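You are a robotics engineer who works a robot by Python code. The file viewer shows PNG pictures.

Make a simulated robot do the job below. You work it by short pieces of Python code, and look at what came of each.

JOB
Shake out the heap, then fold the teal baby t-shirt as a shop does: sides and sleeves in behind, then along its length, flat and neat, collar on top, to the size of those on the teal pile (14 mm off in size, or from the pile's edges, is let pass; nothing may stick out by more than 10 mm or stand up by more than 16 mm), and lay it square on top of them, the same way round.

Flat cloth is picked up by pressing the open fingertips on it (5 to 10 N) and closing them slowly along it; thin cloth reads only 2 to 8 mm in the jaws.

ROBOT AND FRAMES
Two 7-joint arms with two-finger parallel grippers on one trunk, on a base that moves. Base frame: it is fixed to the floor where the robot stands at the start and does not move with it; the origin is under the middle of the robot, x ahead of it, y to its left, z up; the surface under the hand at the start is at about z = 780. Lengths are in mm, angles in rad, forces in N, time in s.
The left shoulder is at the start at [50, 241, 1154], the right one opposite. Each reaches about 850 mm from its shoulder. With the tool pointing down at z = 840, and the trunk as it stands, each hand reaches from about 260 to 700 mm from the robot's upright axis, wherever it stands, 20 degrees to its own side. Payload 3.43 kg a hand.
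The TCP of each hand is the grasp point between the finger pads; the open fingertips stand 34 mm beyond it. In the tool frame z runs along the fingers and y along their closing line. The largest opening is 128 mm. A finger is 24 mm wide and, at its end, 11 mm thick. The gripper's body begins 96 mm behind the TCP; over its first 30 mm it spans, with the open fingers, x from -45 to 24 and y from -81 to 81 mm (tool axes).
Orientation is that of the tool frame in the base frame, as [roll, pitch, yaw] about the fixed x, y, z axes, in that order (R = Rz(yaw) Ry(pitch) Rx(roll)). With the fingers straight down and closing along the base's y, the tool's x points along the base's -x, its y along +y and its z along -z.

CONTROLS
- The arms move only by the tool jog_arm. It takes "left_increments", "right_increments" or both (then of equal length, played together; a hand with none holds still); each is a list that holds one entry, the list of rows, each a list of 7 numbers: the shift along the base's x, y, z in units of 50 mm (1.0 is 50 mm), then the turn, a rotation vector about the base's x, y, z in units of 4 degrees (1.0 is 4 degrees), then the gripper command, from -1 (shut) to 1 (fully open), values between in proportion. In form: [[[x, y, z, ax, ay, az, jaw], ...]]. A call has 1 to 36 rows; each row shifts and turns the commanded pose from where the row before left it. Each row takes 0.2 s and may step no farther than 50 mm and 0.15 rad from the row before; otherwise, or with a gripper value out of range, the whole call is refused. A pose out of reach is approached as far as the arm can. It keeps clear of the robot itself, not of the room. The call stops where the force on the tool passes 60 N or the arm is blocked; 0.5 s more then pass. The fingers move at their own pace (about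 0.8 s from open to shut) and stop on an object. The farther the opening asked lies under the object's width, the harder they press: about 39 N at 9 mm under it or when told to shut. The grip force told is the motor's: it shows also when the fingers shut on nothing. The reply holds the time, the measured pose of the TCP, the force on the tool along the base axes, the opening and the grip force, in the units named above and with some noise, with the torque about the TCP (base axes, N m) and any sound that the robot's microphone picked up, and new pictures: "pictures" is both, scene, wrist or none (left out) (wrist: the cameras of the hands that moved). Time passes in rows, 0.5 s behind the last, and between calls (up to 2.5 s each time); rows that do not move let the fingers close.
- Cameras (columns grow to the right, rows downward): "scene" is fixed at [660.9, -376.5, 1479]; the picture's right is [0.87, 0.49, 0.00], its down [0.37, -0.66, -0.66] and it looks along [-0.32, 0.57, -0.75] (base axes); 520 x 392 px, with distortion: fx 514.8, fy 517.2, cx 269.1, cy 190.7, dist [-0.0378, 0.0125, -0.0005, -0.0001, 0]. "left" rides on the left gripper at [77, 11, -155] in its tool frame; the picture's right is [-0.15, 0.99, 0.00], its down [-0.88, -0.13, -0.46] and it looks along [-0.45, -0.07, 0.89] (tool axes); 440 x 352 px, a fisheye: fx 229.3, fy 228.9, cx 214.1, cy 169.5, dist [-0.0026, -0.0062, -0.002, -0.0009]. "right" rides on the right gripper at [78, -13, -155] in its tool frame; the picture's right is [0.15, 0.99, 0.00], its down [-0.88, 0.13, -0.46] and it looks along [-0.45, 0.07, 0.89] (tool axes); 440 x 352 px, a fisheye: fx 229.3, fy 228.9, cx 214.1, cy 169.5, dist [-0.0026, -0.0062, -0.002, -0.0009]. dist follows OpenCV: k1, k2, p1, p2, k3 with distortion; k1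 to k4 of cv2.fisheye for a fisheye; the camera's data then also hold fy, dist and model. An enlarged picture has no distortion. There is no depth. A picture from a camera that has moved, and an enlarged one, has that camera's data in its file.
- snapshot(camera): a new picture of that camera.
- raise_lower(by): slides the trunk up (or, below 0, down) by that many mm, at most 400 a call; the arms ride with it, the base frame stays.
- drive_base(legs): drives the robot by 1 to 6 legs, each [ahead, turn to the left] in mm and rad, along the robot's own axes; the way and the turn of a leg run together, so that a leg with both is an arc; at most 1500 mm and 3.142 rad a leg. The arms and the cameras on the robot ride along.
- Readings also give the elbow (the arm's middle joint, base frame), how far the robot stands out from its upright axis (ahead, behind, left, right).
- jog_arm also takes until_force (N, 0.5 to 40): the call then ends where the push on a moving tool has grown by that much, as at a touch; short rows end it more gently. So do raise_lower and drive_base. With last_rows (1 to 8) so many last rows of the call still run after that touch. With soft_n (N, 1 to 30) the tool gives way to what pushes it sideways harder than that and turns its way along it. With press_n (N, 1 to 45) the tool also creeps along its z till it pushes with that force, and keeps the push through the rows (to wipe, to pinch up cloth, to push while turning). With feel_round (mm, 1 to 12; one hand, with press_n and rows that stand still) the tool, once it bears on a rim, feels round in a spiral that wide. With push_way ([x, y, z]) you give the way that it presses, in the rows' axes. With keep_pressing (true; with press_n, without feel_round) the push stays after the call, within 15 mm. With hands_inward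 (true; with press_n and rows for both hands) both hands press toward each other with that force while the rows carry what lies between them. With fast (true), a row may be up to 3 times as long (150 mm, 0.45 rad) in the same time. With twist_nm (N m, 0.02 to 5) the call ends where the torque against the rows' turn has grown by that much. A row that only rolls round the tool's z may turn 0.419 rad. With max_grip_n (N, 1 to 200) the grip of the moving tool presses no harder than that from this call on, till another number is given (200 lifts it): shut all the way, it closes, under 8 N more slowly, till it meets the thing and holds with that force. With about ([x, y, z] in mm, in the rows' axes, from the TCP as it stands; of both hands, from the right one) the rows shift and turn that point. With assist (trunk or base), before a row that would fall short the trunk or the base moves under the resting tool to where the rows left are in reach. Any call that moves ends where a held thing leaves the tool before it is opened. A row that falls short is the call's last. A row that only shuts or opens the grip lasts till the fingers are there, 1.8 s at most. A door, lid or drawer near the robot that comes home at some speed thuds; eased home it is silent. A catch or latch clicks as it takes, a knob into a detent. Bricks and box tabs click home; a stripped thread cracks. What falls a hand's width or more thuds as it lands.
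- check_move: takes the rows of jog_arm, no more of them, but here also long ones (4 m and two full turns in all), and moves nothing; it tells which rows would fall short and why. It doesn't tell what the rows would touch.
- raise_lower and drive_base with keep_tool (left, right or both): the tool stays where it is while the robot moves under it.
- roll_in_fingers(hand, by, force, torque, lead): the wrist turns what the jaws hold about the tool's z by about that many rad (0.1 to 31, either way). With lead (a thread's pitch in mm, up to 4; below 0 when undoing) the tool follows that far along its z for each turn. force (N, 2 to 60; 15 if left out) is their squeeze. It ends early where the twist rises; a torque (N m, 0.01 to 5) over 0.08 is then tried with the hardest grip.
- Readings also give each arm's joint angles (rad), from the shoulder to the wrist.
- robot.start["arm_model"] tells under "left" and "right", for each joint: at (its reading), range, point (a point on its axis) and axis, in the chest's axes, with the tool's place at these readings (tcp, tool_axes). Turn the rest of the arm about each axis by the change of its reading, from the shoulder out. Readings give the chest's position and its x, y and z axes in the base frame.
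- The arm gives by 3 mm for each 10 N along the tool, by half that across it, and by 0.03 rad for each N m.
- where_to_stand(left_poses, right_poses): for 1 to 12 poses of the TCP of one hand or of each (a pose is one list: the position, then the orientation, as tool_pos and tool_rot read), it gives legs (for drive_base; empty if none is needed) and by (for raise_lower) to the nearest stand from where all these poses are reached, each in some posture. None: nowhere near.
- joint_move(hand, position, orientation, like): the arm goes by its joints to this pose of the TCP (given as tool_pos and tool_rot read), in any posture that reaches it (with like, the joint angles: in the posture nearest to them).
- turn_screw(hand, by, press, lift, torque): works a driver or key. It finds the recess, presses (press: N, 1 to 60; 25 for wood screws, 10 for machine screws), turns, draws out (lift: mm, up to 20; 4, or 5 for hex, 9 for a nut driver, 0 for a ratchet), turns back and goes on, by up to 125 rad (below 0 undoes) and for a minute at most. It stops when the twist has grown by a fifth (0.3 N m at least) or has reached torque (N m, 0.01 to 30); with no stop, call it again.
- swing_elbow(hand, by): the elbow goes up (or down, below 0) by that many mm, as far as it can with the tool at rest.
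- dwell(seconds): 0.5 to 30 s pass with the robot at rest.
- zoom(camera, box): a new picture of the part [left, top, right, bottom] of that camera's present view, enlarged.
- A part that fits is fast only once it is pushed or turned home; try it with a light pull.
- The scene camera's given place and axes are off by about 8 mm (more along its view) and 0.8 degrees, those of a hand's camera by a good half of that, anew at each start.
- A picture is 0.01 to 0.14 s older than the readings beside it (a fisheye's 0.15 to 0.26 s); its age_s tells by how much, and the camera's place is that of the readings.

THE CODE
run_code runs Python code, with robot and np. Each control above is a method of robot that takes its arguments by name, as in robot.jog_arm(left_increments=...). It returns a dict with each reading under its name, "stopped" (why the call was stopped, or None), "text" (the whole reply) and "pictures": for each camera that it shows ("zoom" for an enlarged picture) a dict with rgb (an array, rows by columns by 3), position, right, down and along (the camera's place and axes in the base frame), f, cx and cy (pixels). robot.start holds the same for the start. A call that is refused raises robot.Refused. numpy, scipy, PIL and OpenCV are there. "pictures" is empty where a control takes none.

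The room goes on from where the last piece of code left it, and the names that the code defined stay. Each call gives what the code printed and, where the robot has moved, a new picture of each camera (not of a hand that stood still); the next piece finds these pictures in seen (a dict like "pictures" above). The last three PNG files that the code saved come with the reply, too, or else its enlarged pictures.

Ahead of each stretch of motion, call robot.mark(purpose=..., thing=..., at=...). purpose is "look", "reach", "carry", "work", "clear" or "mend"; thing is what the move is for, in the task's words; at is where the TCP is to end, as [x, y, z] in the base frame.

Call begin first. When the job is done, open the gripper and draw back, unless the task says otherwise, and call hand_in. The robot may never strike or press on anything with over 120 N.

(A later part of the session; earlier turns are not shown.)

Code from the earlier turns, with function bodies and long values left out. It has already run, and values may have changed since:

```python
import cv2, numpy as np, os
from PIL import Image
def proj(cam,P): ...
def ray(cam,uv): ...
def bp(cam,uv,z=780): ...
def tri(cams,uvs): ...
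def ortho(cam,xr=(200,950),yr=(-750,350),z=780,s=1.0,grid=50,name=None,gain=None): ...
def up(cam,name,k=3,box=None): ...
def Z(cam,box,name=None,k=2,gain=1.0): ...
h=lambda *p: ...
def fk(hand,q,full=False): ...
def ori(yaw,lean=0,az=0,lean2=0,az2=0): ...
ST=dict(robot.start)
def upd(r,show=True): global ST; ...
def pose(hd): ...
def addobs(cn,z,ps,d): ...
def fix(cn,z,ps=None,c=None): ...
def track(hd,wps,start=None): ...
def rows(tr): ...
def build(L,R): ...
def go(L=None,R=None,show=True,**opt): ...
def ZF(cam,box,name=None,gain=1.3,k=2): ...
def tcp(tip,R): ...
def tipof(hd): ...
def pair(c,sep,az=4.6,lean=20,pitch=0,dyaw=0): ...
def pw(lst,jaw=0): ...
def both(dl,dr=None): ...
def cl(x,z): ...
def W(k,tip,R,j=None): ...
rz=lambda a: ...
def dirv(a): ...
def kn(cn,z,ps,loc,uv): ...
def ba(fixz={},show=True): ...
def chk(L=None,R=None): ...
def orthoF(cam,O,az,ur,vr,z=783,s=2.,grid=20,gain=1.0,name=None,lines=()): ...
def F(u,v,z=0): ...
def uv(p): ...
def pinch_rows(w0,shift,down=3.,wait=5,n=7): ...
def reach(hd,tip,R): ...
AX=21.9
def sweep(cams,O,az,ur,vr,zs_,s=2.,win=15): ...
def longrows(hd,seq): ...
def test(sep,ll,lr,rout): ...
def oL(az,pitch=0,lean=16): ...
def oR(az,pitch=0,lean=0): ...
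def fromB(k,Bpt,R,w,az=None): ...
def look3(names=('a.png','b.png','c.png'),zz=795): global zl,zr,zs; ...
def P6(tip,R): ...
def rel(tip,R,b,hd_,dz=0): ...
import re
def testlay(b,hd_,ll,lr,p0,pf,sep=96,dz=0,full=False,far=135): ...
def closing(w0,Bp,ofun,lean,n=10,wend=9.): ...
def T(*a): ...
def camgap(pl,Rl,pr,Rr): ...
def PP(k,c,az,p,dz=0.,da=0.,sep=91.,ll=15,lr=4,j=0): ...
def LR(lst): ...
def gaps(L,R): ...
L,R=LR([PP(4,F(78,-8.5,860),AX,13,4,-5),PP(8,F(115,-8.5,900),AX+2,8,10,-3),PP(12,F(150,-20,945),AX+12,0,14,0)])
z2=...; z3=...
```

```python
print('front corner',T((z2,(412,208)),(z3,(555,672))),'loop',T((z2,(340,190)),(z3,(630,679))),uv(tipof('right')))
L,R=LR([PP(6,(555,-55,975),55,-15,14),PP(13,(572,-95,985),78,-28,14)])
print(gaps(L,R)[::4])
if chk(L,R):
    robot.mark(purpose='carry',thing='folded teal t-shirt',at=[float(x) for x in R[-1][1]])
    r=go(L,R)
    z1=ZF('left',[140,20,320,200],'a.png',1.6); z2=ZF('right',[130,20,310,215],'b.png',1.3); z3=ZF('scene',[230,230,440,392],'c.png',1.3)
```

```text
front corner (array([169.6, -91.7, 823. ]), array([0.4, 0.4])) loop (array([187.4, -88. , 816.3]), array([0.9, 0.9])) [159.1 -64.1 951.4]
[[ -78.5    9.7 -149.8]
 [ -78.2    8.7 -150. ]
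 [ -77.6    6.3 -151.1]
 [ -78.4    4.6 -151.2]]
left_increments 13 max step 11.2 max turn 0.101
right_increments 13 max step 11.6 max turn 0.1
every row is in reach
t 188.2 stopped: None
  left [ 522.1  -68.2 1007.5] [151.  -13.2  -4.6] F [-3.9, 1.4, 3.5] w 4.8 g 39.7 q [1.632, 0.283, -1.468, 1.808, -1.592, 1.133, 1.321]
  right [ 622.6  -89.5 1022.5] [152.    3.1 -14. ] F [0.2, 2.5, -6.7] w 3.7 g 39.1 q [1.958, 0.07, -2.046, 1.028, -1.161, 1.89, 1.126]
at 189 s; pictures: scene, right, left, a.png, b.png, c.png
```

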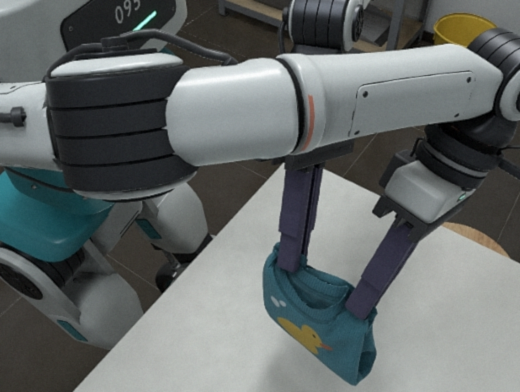

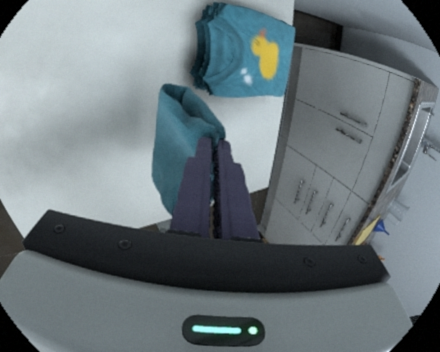

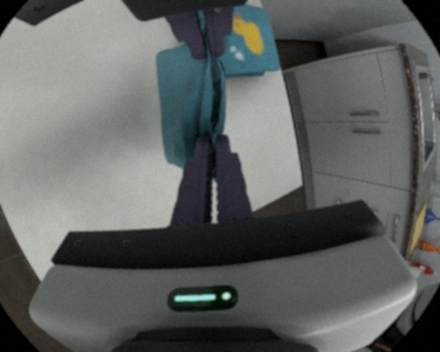

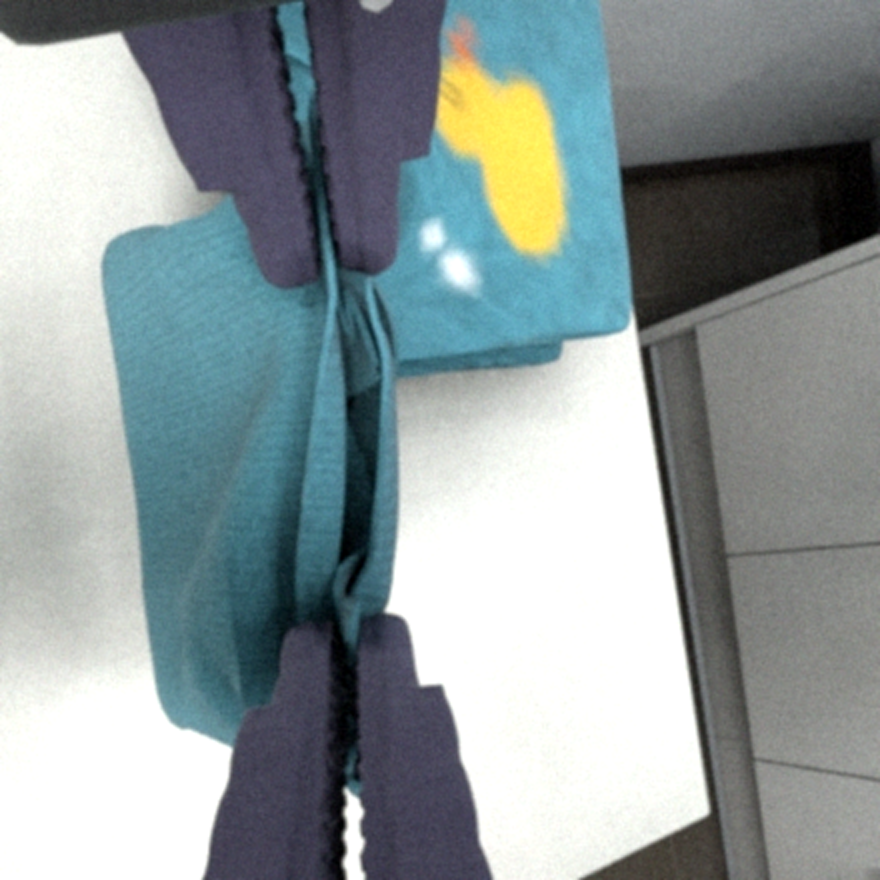

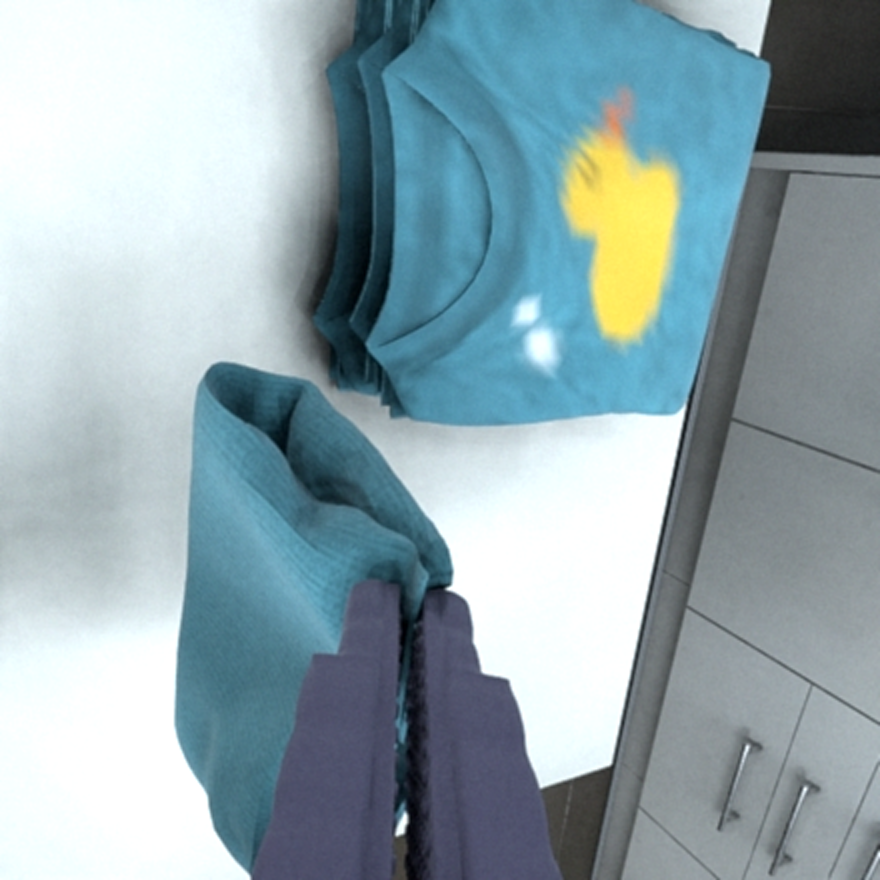

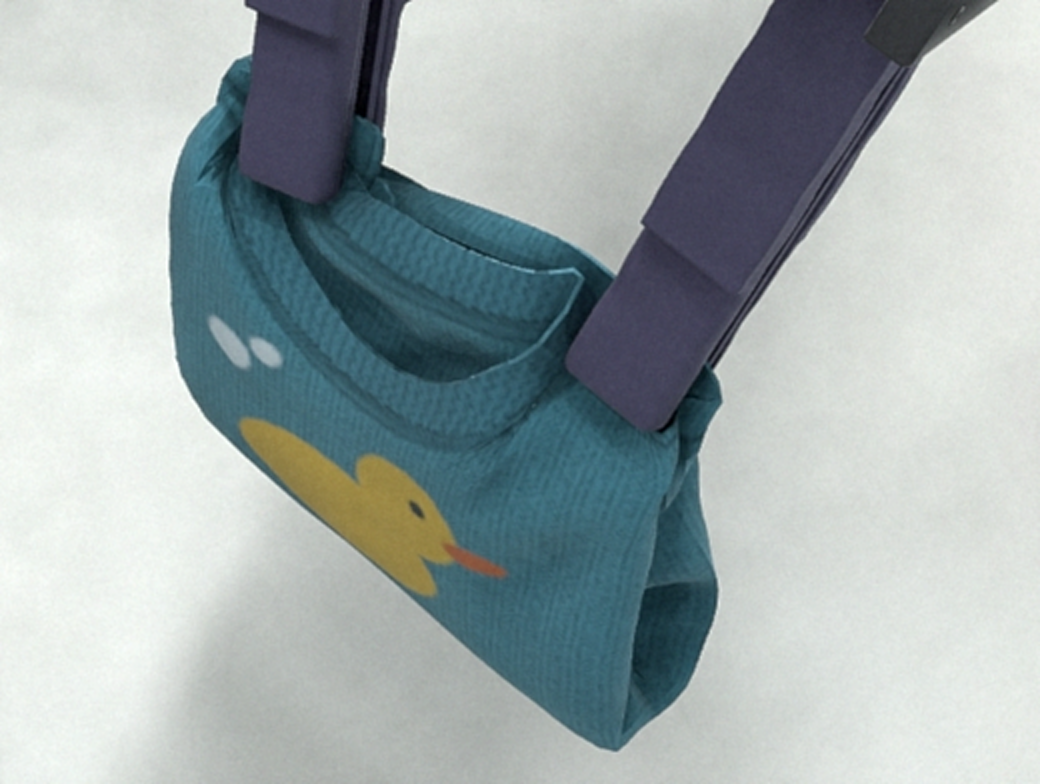

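```python
def T3(*a):
    p,e=tri([x[0] for x in a],[h(*x[1]) for x in a]); return p,np.round(e,1)
tl,tr_=tipof('left'),tipof('right'); cc=(tl+tr_)/2
def loc(p,c=None,az=78): c=cc if c is None else c; q=np.array(p)-c; return np.round([q@dirv(az),q@dirv(az+90),q[2]],1)
print('tips',loc(tl),loc(tr_))
for n_,a in (('R front corner',((z3,(620,750)),(z2,(310,380)))),('R back corner',((z3,(690,685)),(z2,(215,365)),(z1,(110,240)))),
             ('L back corner',((z1,(170,722)),(z2,(178,735)))),('R collar tip',((z3,(578,270)),(z1,(372,280)))),('R shoulder',((z3,(672,440)),(z2,(450,580))))):
    p,e=T3(*a); print(n_,loc(p),e)
zp=ZF('right',[180,0,310,110],'a.png',1.2); zq=ZF('left',[200,0,300,90],'b.png',1.5)
PO=np.array([668.,-262.,0])
o=[orthoF(z,PO,80.5,(-110,110),(-100,100),z=838,s=3,gain=g) for z,g in((zp,1.1),(zq,1.5))]
Image.fromarray(np.hstack(o)).save('c.png')
```

```text
tips [ 0.2 45.9 -7. ] [ -0.2 -45.9   7. ]
R front corner [ -20.9  -78.2 -115.2] [0.7 0.7]
R back corner [   9.2  -82.7 -119.8] [3.1 3.1 4.2]
L back corner [  17.8   68.9 -130.6] [1. 1.]
R collar tip [  1.7 -28.5  28.4] [0.2 0.2]
R shoulder [ -7.6 -62.1   9.7] [1.2 1.2]
at 189 s; pictures: a.png, b.png, c.png
```

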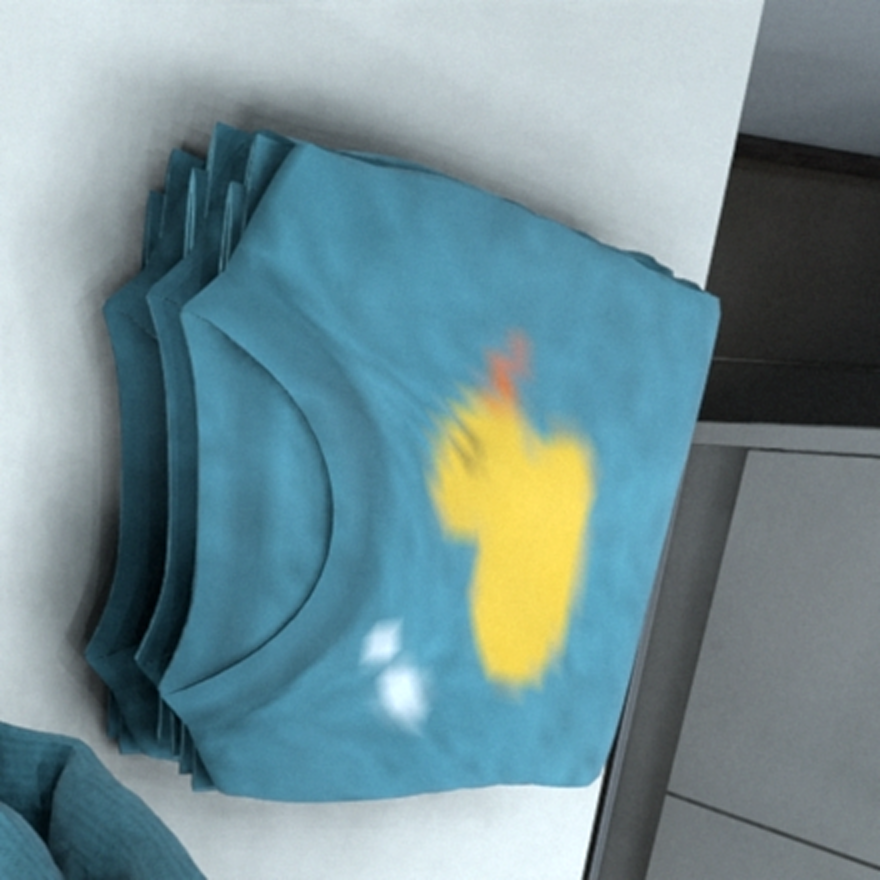

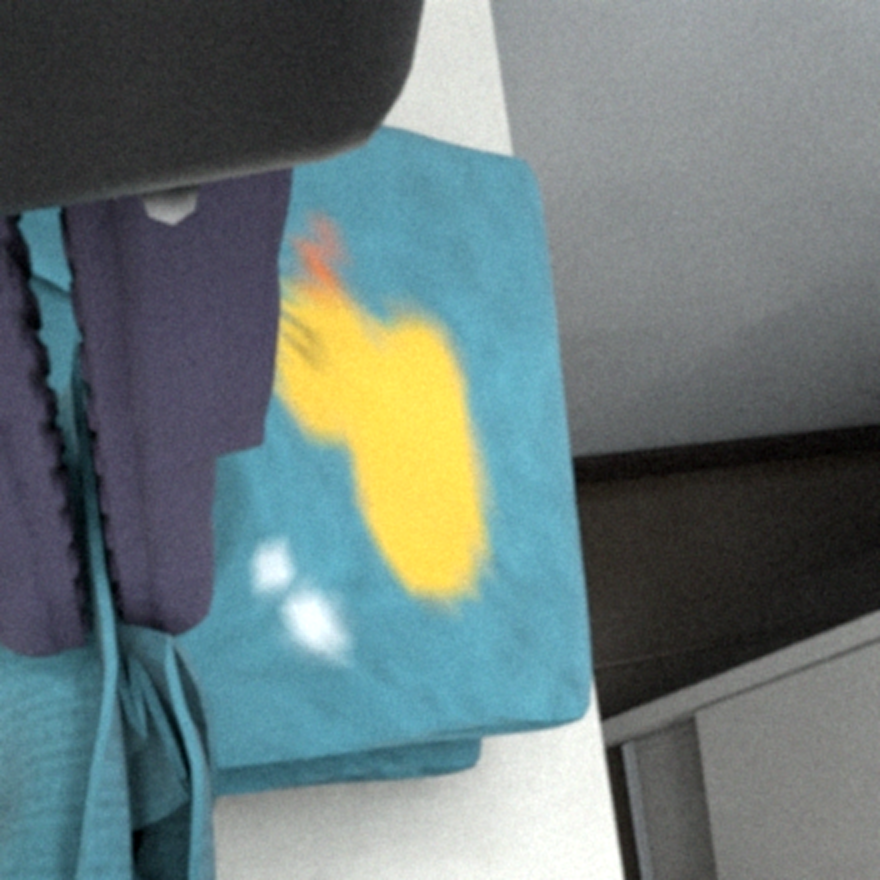

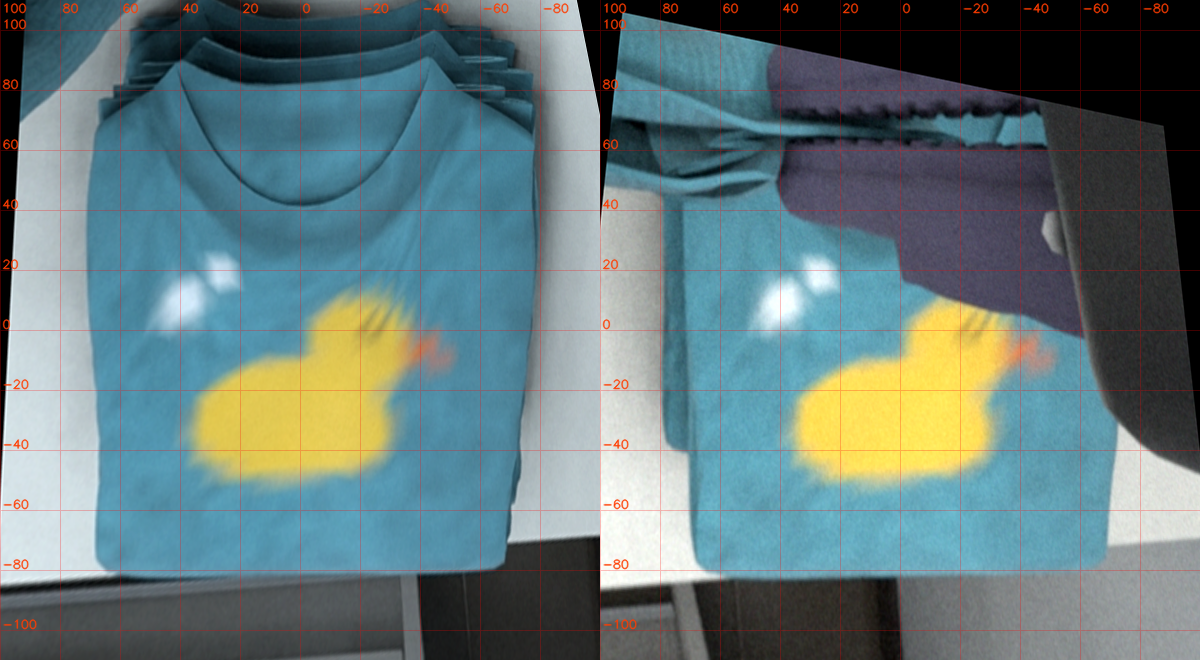

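```python
print(ST['robot x, y, heading'],ST['chest position'],ST['trunk travel left (down, up)'])
AP=80.5
def G(a,b,z): return PO+dirv(AP)*a+dirv(AP+90)*b+np.array([0,0,z])
def ab(p): q=np.array(p)-PO; return np.round([q@dirv(AP),q@dirv(AP+90),p[2]],1)
def laypath(p0,pf,ll=15,lr=3):
    return [(G(-90,-5.5,1000),p0,7.5,0),(G(-88,-5.5,968),p0,7.5,0),(G(-45,-5.5,925),p0,5,4),(G(10,-5.5,878),pf,2,6),(G(56,-5.5,848),pf,0,7.5),(G(95,-5.5,852),pf+10,0,7.5),(G(100,-5.5,930),pf+15,0,7.5)]
def testlay2(b,hd_,dz,p0,pf,ll=15,lr=3):
    B0_=np.array([*ST['chest position'][:2],0.]); H_=np.degrees(ST['robot x, y, heading'][2]); M=rz(H_-hd_)
    sL=[];sR=[]
    for c,p,dz_,da in laypath(p0,pf):
        l,r_=PP(0,c,AP,p,dz_,da,ll=ll,lr=lr)
        for s_,w in((sL,l),(sR,r_)):
            tip=w[1]+34*w[2][:,2]; s_.append((M@(tip-np.array([b[0],b[1],dz]))+B0_,M@w[2],None))
    t=robot.check_move(left_increments=longrows('left',sL),right_increments=longrows('right',sR))['text']
    if t.startswith('every'): return 'ok'
    s=' | '.join(re.sub(r'; (another|with assist|no |a shift|the trunk).*','',l).replace(' hand would fall short','') for l in t.split('\n'))
    return s.replace('the arm would meet ','').replace('short by ','')[:160]
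for hd_ in(-2,-5,-8):
    for dz in(0,30,60):
        for p0,pf in((-33,-30),(-38,-33)):
            print(hd_,dz,p0,pf,testlay2((185,5),hd_,dz,p0,pf))
```

```text
[102.9, 0.9, 0.089] [102.6, 3.9, 1155.3] [-327.0, 74.0]
-2 0 -33 -30 left: row 1, 2 (row 1: the robot's body; 18.0 mm and 0.017 rad | right: row 2 (row 2: the other arm; 16.0 mm and 0.0 rad
-2 0 -38 -33 ok
-2 30 -33 -30 left: row 1, 2 (row 1: the robot's body; 17.0 mm and 0.017 rad | right: row 2 (row 2: the other arm; 12.0 mm and 0.0 rad
-2 30 -38 -33 ok
-2 60 -33 -30 left: row 1, 2 (row 1: the robot's body; 16.0 mm and 0.017 rad | right: row 2 (row 2: the other arm; 11.0 mm and 0.0 rad
-2 60 -38 -33 ok
-5 0 -33 -30 ok
-5 0 -38 -33 ok
-5 30 -33 -30 ok
-5 30 -38 -33 ok
-5 60 -33 -30 ok
-5 60 -38 -33 ok
-8 0 -33 -30 ok
-8 0 -38 -33 ok
-8 30 -33 -30 ok
-8 30 -38 -33 ok
-8 60 -33 -30 ok
-8 60 -38 -33 ok
at 189 s; pictures: scene
```

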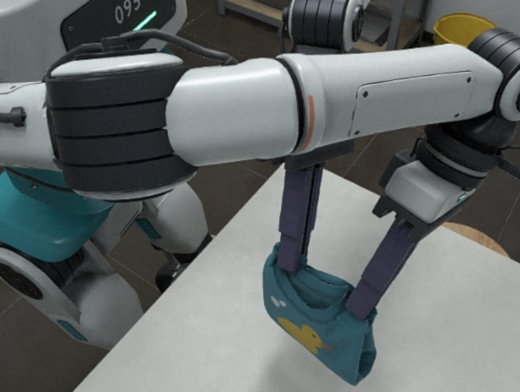

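```python
robot.mark(purpose='carry',thing='folded teal t-shirt, toward the teal pile',at=[672.,-205.,1022.])
r=robot.drive_base(legs=[[80,-0.195]]); upd(r); print(r['robot x, y, heading'],r['chest position'],r['stands out'])
print([l for l in r['text'].split('\n') if 'sound' in l or 'stop' in l or 'bump' in l])
print(ab(tipof('left')),ab(tipof('right')))
z1=ZF('left',[110,0,350,220],'a.png',1.5); z2=ZF('right',[110,0,350,220],'b.png',1.2)
```

```text
t 190.3 stopped: None
  left [ 578.7 -146.1 1006.7] [151.1 -13.2 -15.4] F [-3.3, 1.4, 1.6] w 4.8 g 39.4 q [1.63, 0.284, -1.468, 1.806, -1.592, 1.133, 1.321]
  right [ 673.1 -185.9 1021.9] [152.1   3.2 -24.8] F [0.5, 0.3, -5.5] w 3.7 g 39.1 q [1.957, 0.07, -2.044, 1.026, -1.161, 1.89, 1.126]
[182.5, 9.5, -0.107] [180.0, 3.5, 1155.3] [640.0, 280.0, 360.0, 320.0]
[]
[ 82.5 102.1 977.7] [ 61.   13.4 991.9]
at 191 s; pictures: scene, right, left, a.png, b.png
```

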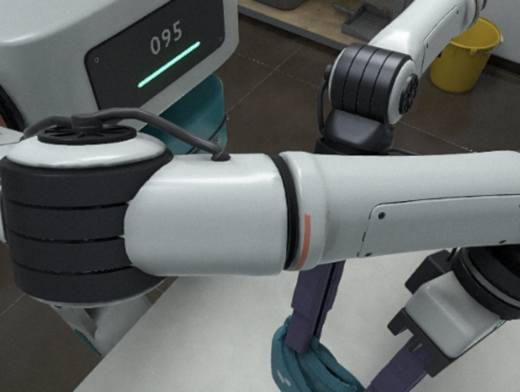

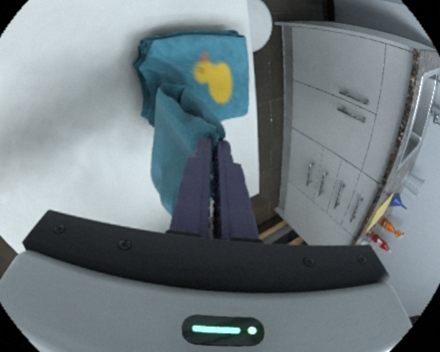

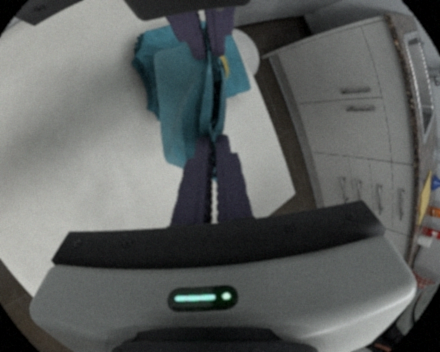

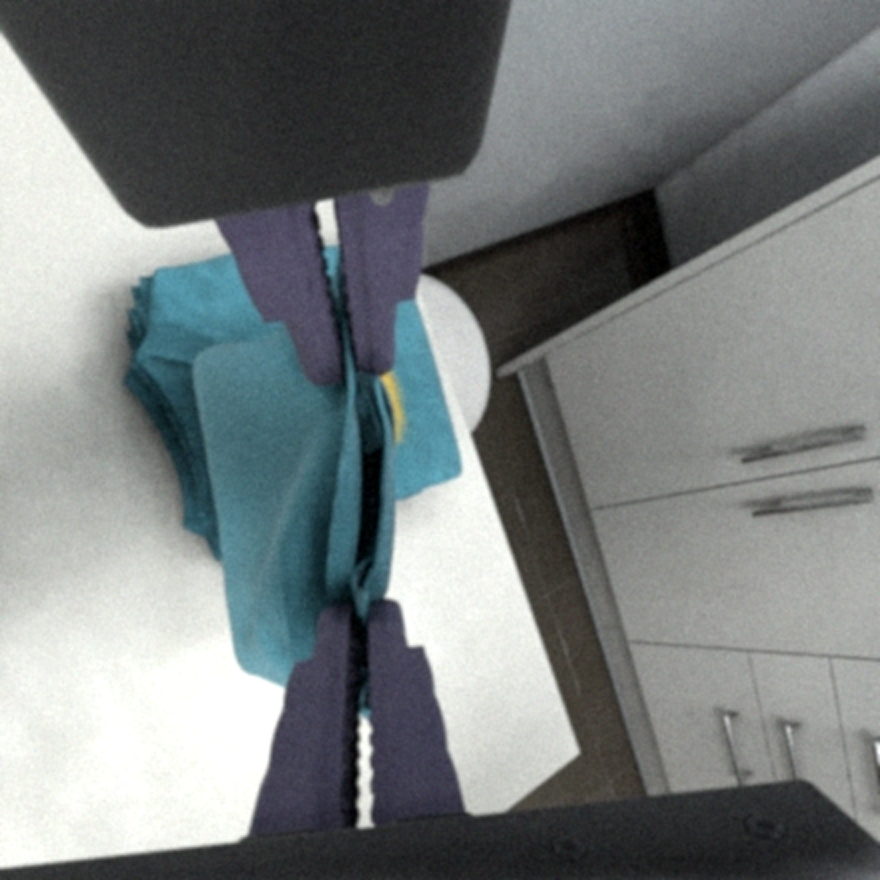

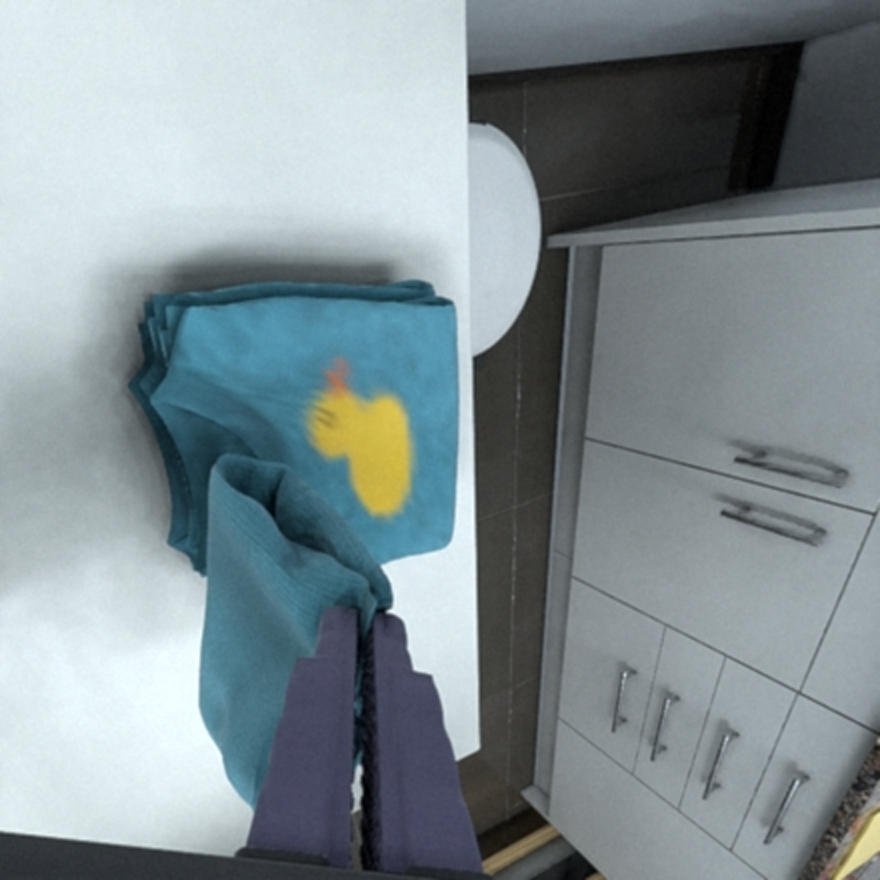

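```python
zp2=ZF('right',[125,15,265,150],'a.png',1.2)
o=[orthoF(z,PO,80.5,(-110,110),(-100,100),z=838,s=3,gain=g) for z,g in((zp,1.1),(zp2,1.1))]
Image.fromarray(np.hstack(o)).save('c.png')
kw=dict(ll=15,lr=3)
path=[PP(5,G(10,30,995),74,-31,10,**kw),PP(11,G(-75,-3,992),AP,-35,7.5,**kw),PP(15,G(-86,-5.5,975),AP,-35,7.5,**kw)]
L,R=LR(path); print(gaps(L,R)[::3]); chk(L,R)
```

```text
[[ -78.5    3.3 -151.5]
 [ -76.7    4.8 -154.6]
 [ -75.4    6.  -156.4]
 [ -75.5    6.2 -157.6]
 [ -75.7    6.9 -158.9]
 [ -75.7    6.7 -158.6]]
left_increments 15 max step 19.2 max turn 0.033
right_increments 15 max step 17.0 max turn 0.037
every row is in reach
at 191 s; pictures: scene, a.png, c.png
```

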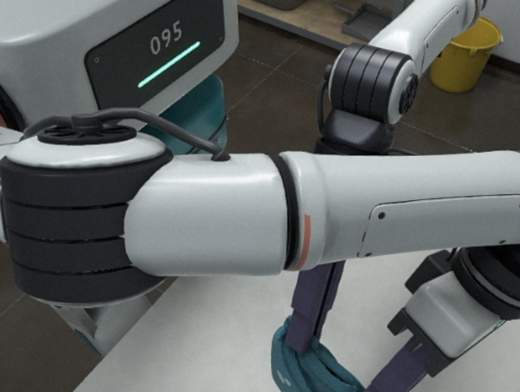

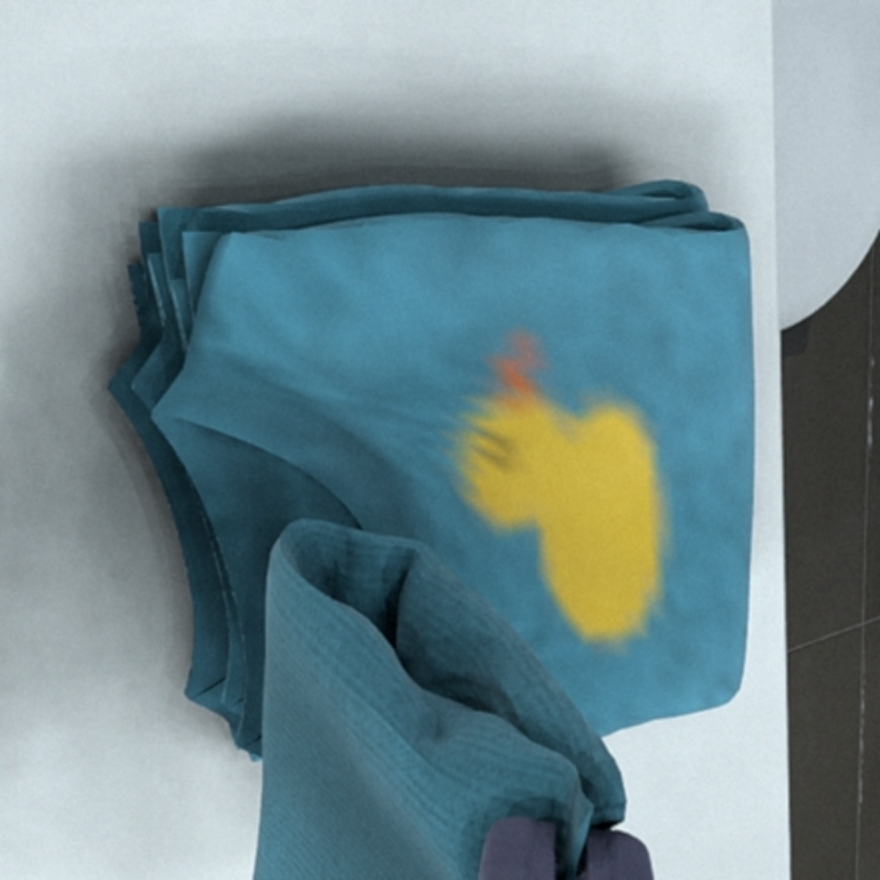

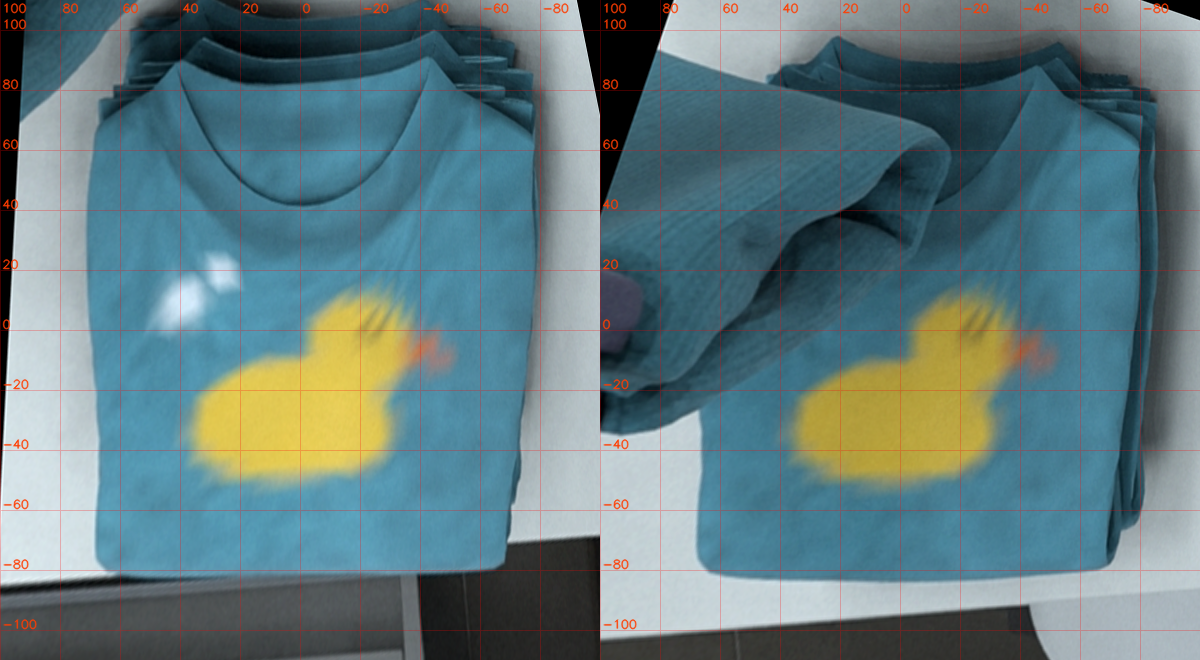

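```python
path=[PP(5,G(10,30,995),74,-31,10,**kw),PP(11,G(-74,-3,992),AP,-35,7.5,**kw),PP(14,G(-84,-5.5,982),AP,-35,7.5,**kw)]
L,R=LR(path)
if chk(L,R):
    robot.mark(purpose='carry',thing='folded teal t-shirt, fold over the fold edge of the teal pile',at=[float(x) for x in R[-1][1]])
    r=go(L,R); print(ab(tipof('left')),ab(tipof('right')))
    z1=ZF('left',[60,0,280,220],'a.png',1.5); z2=ZF('right',[60,20,280,240],'b.png',1.3)
```

```text
left_increments 14 max step 19.1 max turn 0.033
right_increments 14 max step 16.6 max turn 0.037
every row is in reach
t 193.7 stopped: None
  left [ 608.9 -318.6 1005. ] [144.  -12.4  -0.8] F [-4.3, 0.1, 2.8] w 4.8 g 39.1 q [1.611, -0.229, -1.496, 1.208, -1.731, 1.007, 1.499]
  right [ 709.1 -334.6 1012.9] [144.9   2.4 -11.4] F [0.4, 2.1, -5.3] w 3.7 g 38.4 q [1.963, 0.278, -2.173, 1.094, -1.428, 1.794, 0.717]
[-84.4  40.1 978.1] [-84.3 -50.7 985.1]
at 194 s; pictures: scene, right, left, a.png, b.png
```

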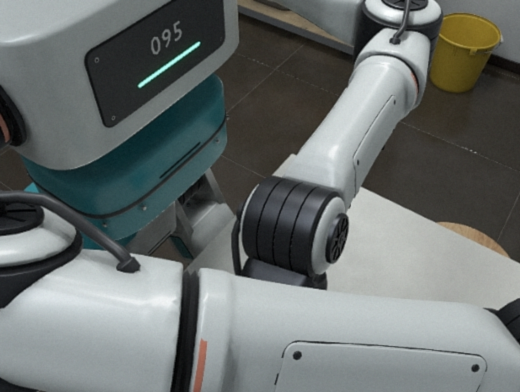

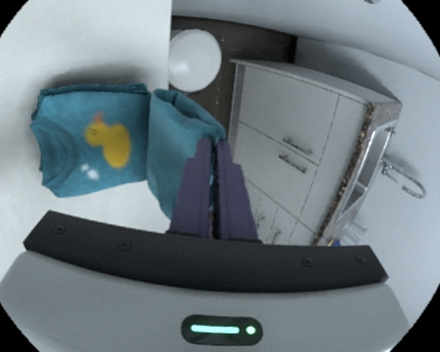

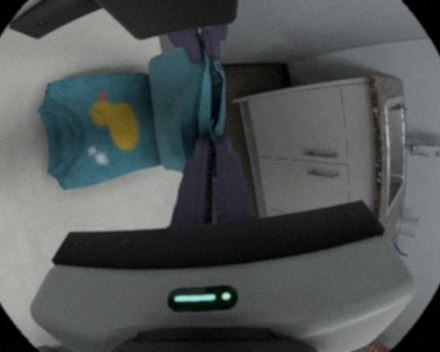

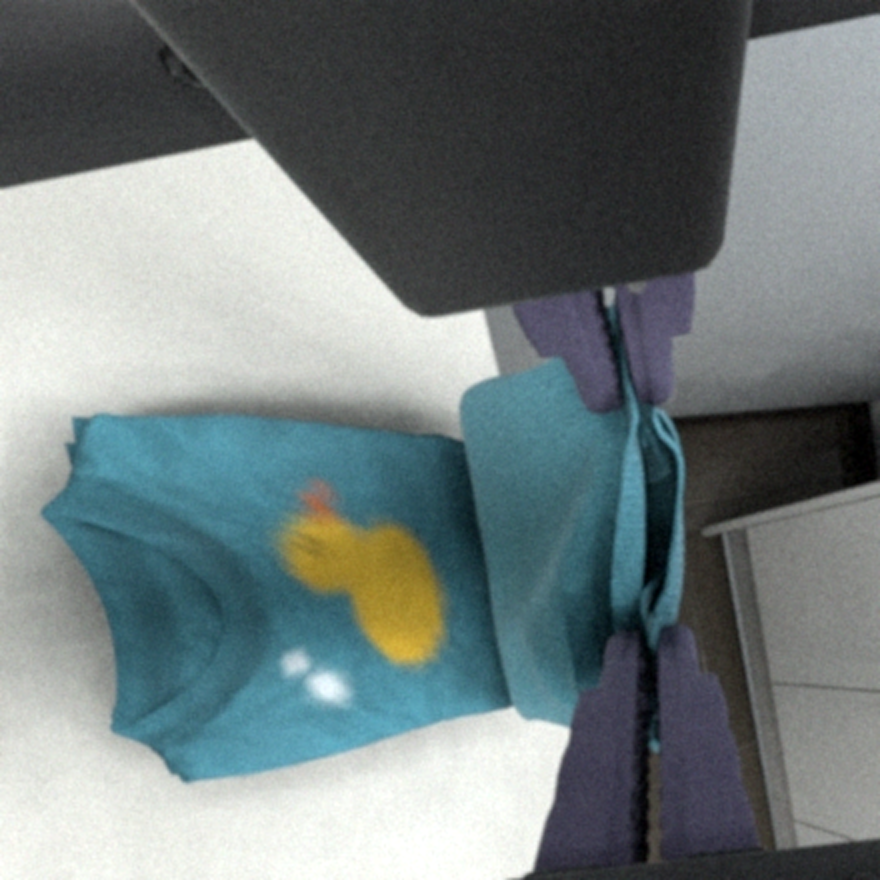

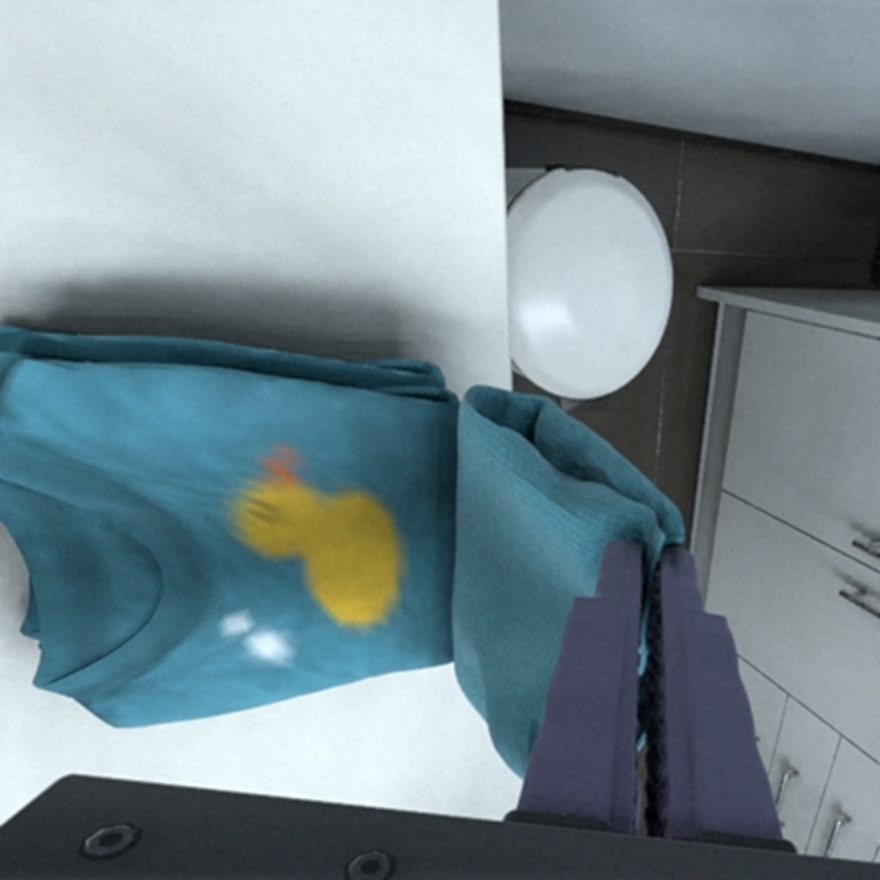

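```python
z1=ZF('left',[130,30,240,190],'a.png',1.6); z2=ZF('right',[125,70,235,225],'b.png',1.4)
o=[orthoF(z,PO,80.5,(-130,0),(-100,100),z=zz,s=3,gain=g) for zz in(852,) for z,g in((z1,1.6),(z2,1.3))]
Image.fromarray(np.hstack(o)).save('c.png')
```

```text
at 194 s; pictures: a.png, b.png, c.png
```

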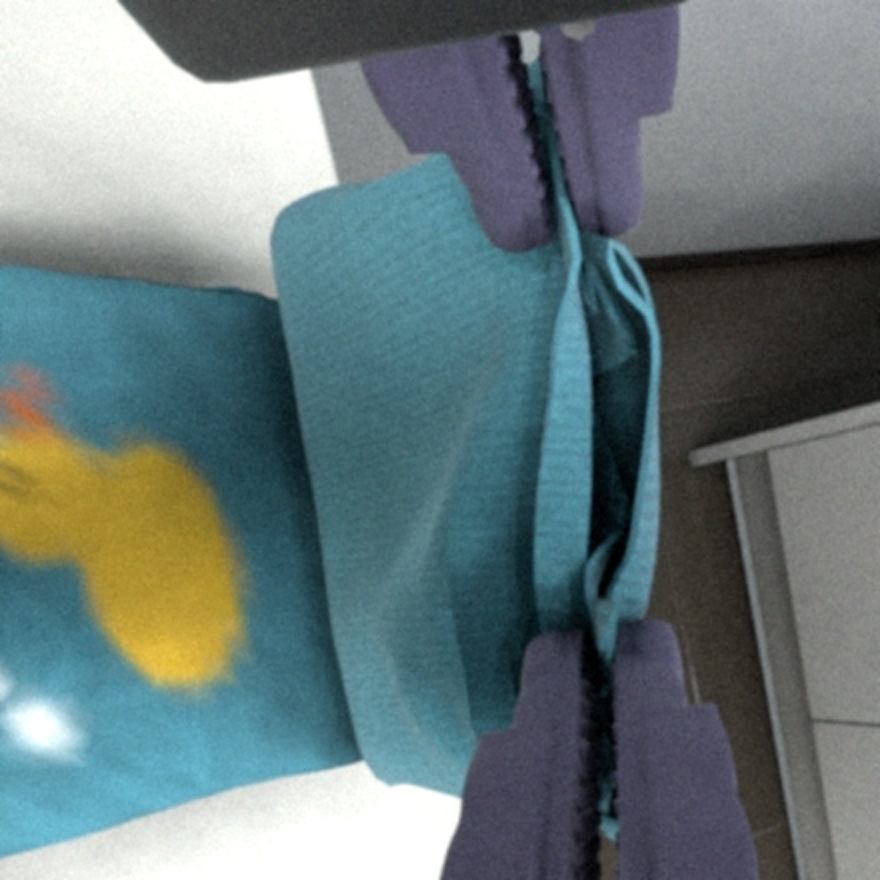

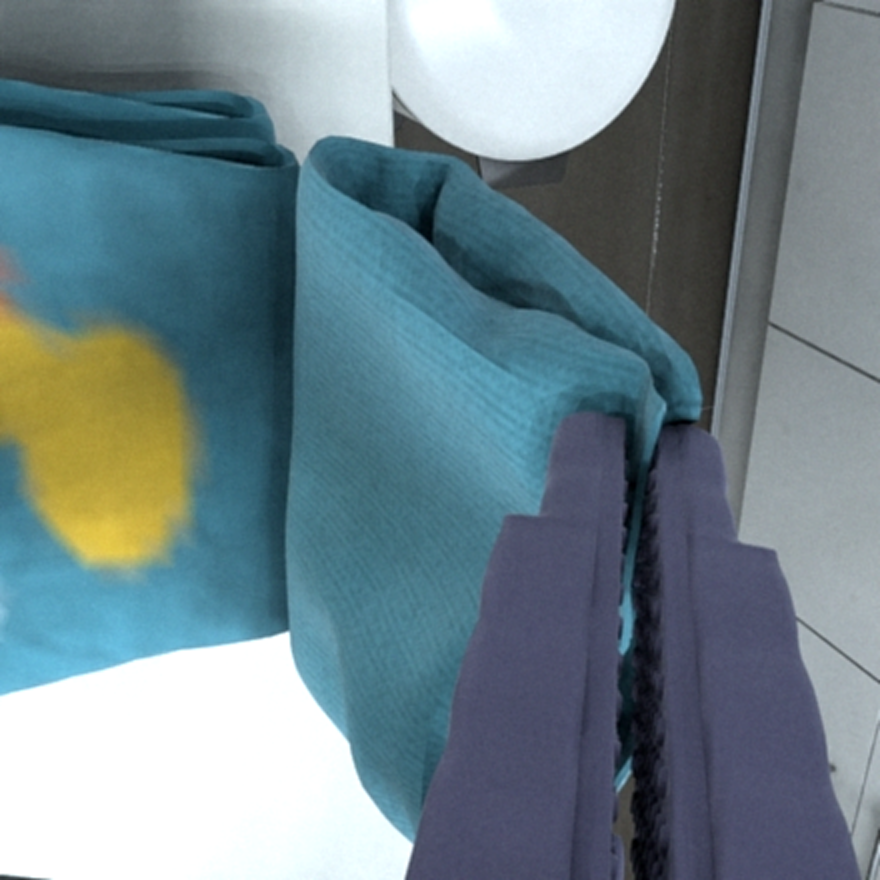

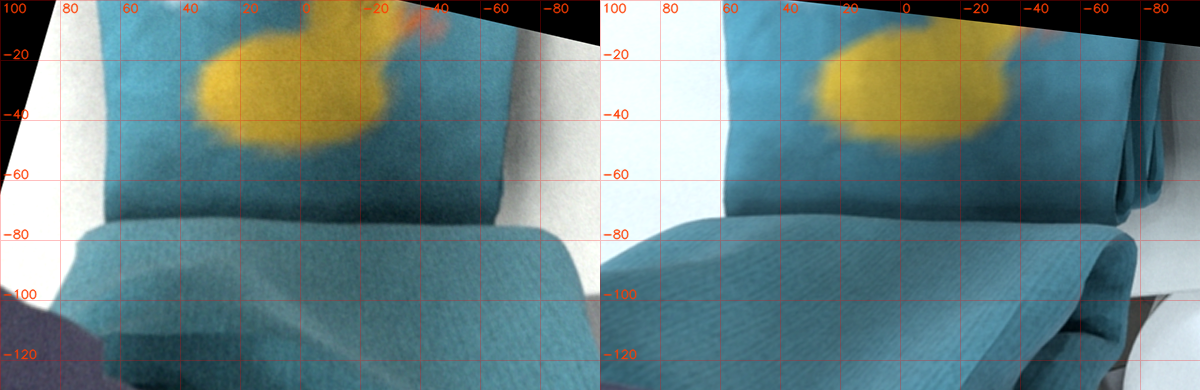

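```python
path=[PP(3,G(-76,-3,968),AP,-35,7.5,0,**kw),PP(7,G(-45,-3,950),AP,-35,6.5,2.5,**kw),PP(11,G(0,-4,922),AP,-35,5,5,**kw),
      PP(15,G(33,-5,888),AP,-34,2,7,**kw),PP(19,G(50,-5.5,858),AP,-34,-1,7.5,**kw)]
L,R=LR(path); print(gaps(L,R)[::4])
if chk(L,R):
    robot.mark(purpose='carry',thing='folded teal t-shirt, onto the teal pile',at=[float(x) for x in R[-1][1]])
    r=go(L,R); print(ab(tipof('left')),ab(tipof('right')))
    z1=ZF('left',[150,10,390,230],'a.png',1.5); z2=ZF('right',[150,50,390,270],'b.png',1.3)
    o=[orthoF(z,PO,80.5,(-110,110),(-100,100),z=855,s=3,gain=g) for z,g in((z1,1.6),(z2,1.3))]
    Image.fromarray(np.hstack(o)).save('c.png'); print(ab(z1['position']),ab(z2['position']))
```

```text
[[ -76.1    7.4 -159. ]
 [ -75.7    7.  -158.6]
 [ -75.7   10.  -157.9]
 [ -75.7   13.1 -158. ]
 [ -75.8   16.4 -159.8]]
left_increments 19 max step 13.8 max turn 0.006
right_increments 19 max step 14.5 max turn 0.006
every row is in reach
t 198.3 stopped: None
  left [ 631.  -190.3  886.7] [145.1 -12.   -1. ] F [-5.4, 0.6, 3.4] w 4.8 g 38.9 q [1.435, 0.176, -1.656, 1.593, -1.894, 0.846, 1.525]
  right [ 732.3 -198.   886.5] [145.6   2.4 -11.1] F [1.1, -0.4, -5.6] w 3.7 g 39.1 q [1.625, -0.136, -2.157, 0.646, -1.44, 1.731, 0.792]
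[ 46.2  39.7 859.4] [ 54.6 -51.1 858.5]
[ 152.    12.5 1039.3] [ 164.9 -136.5 1002.2]
at 198 s; pictures: scene, right, left, a.png, b.png, c.png
```

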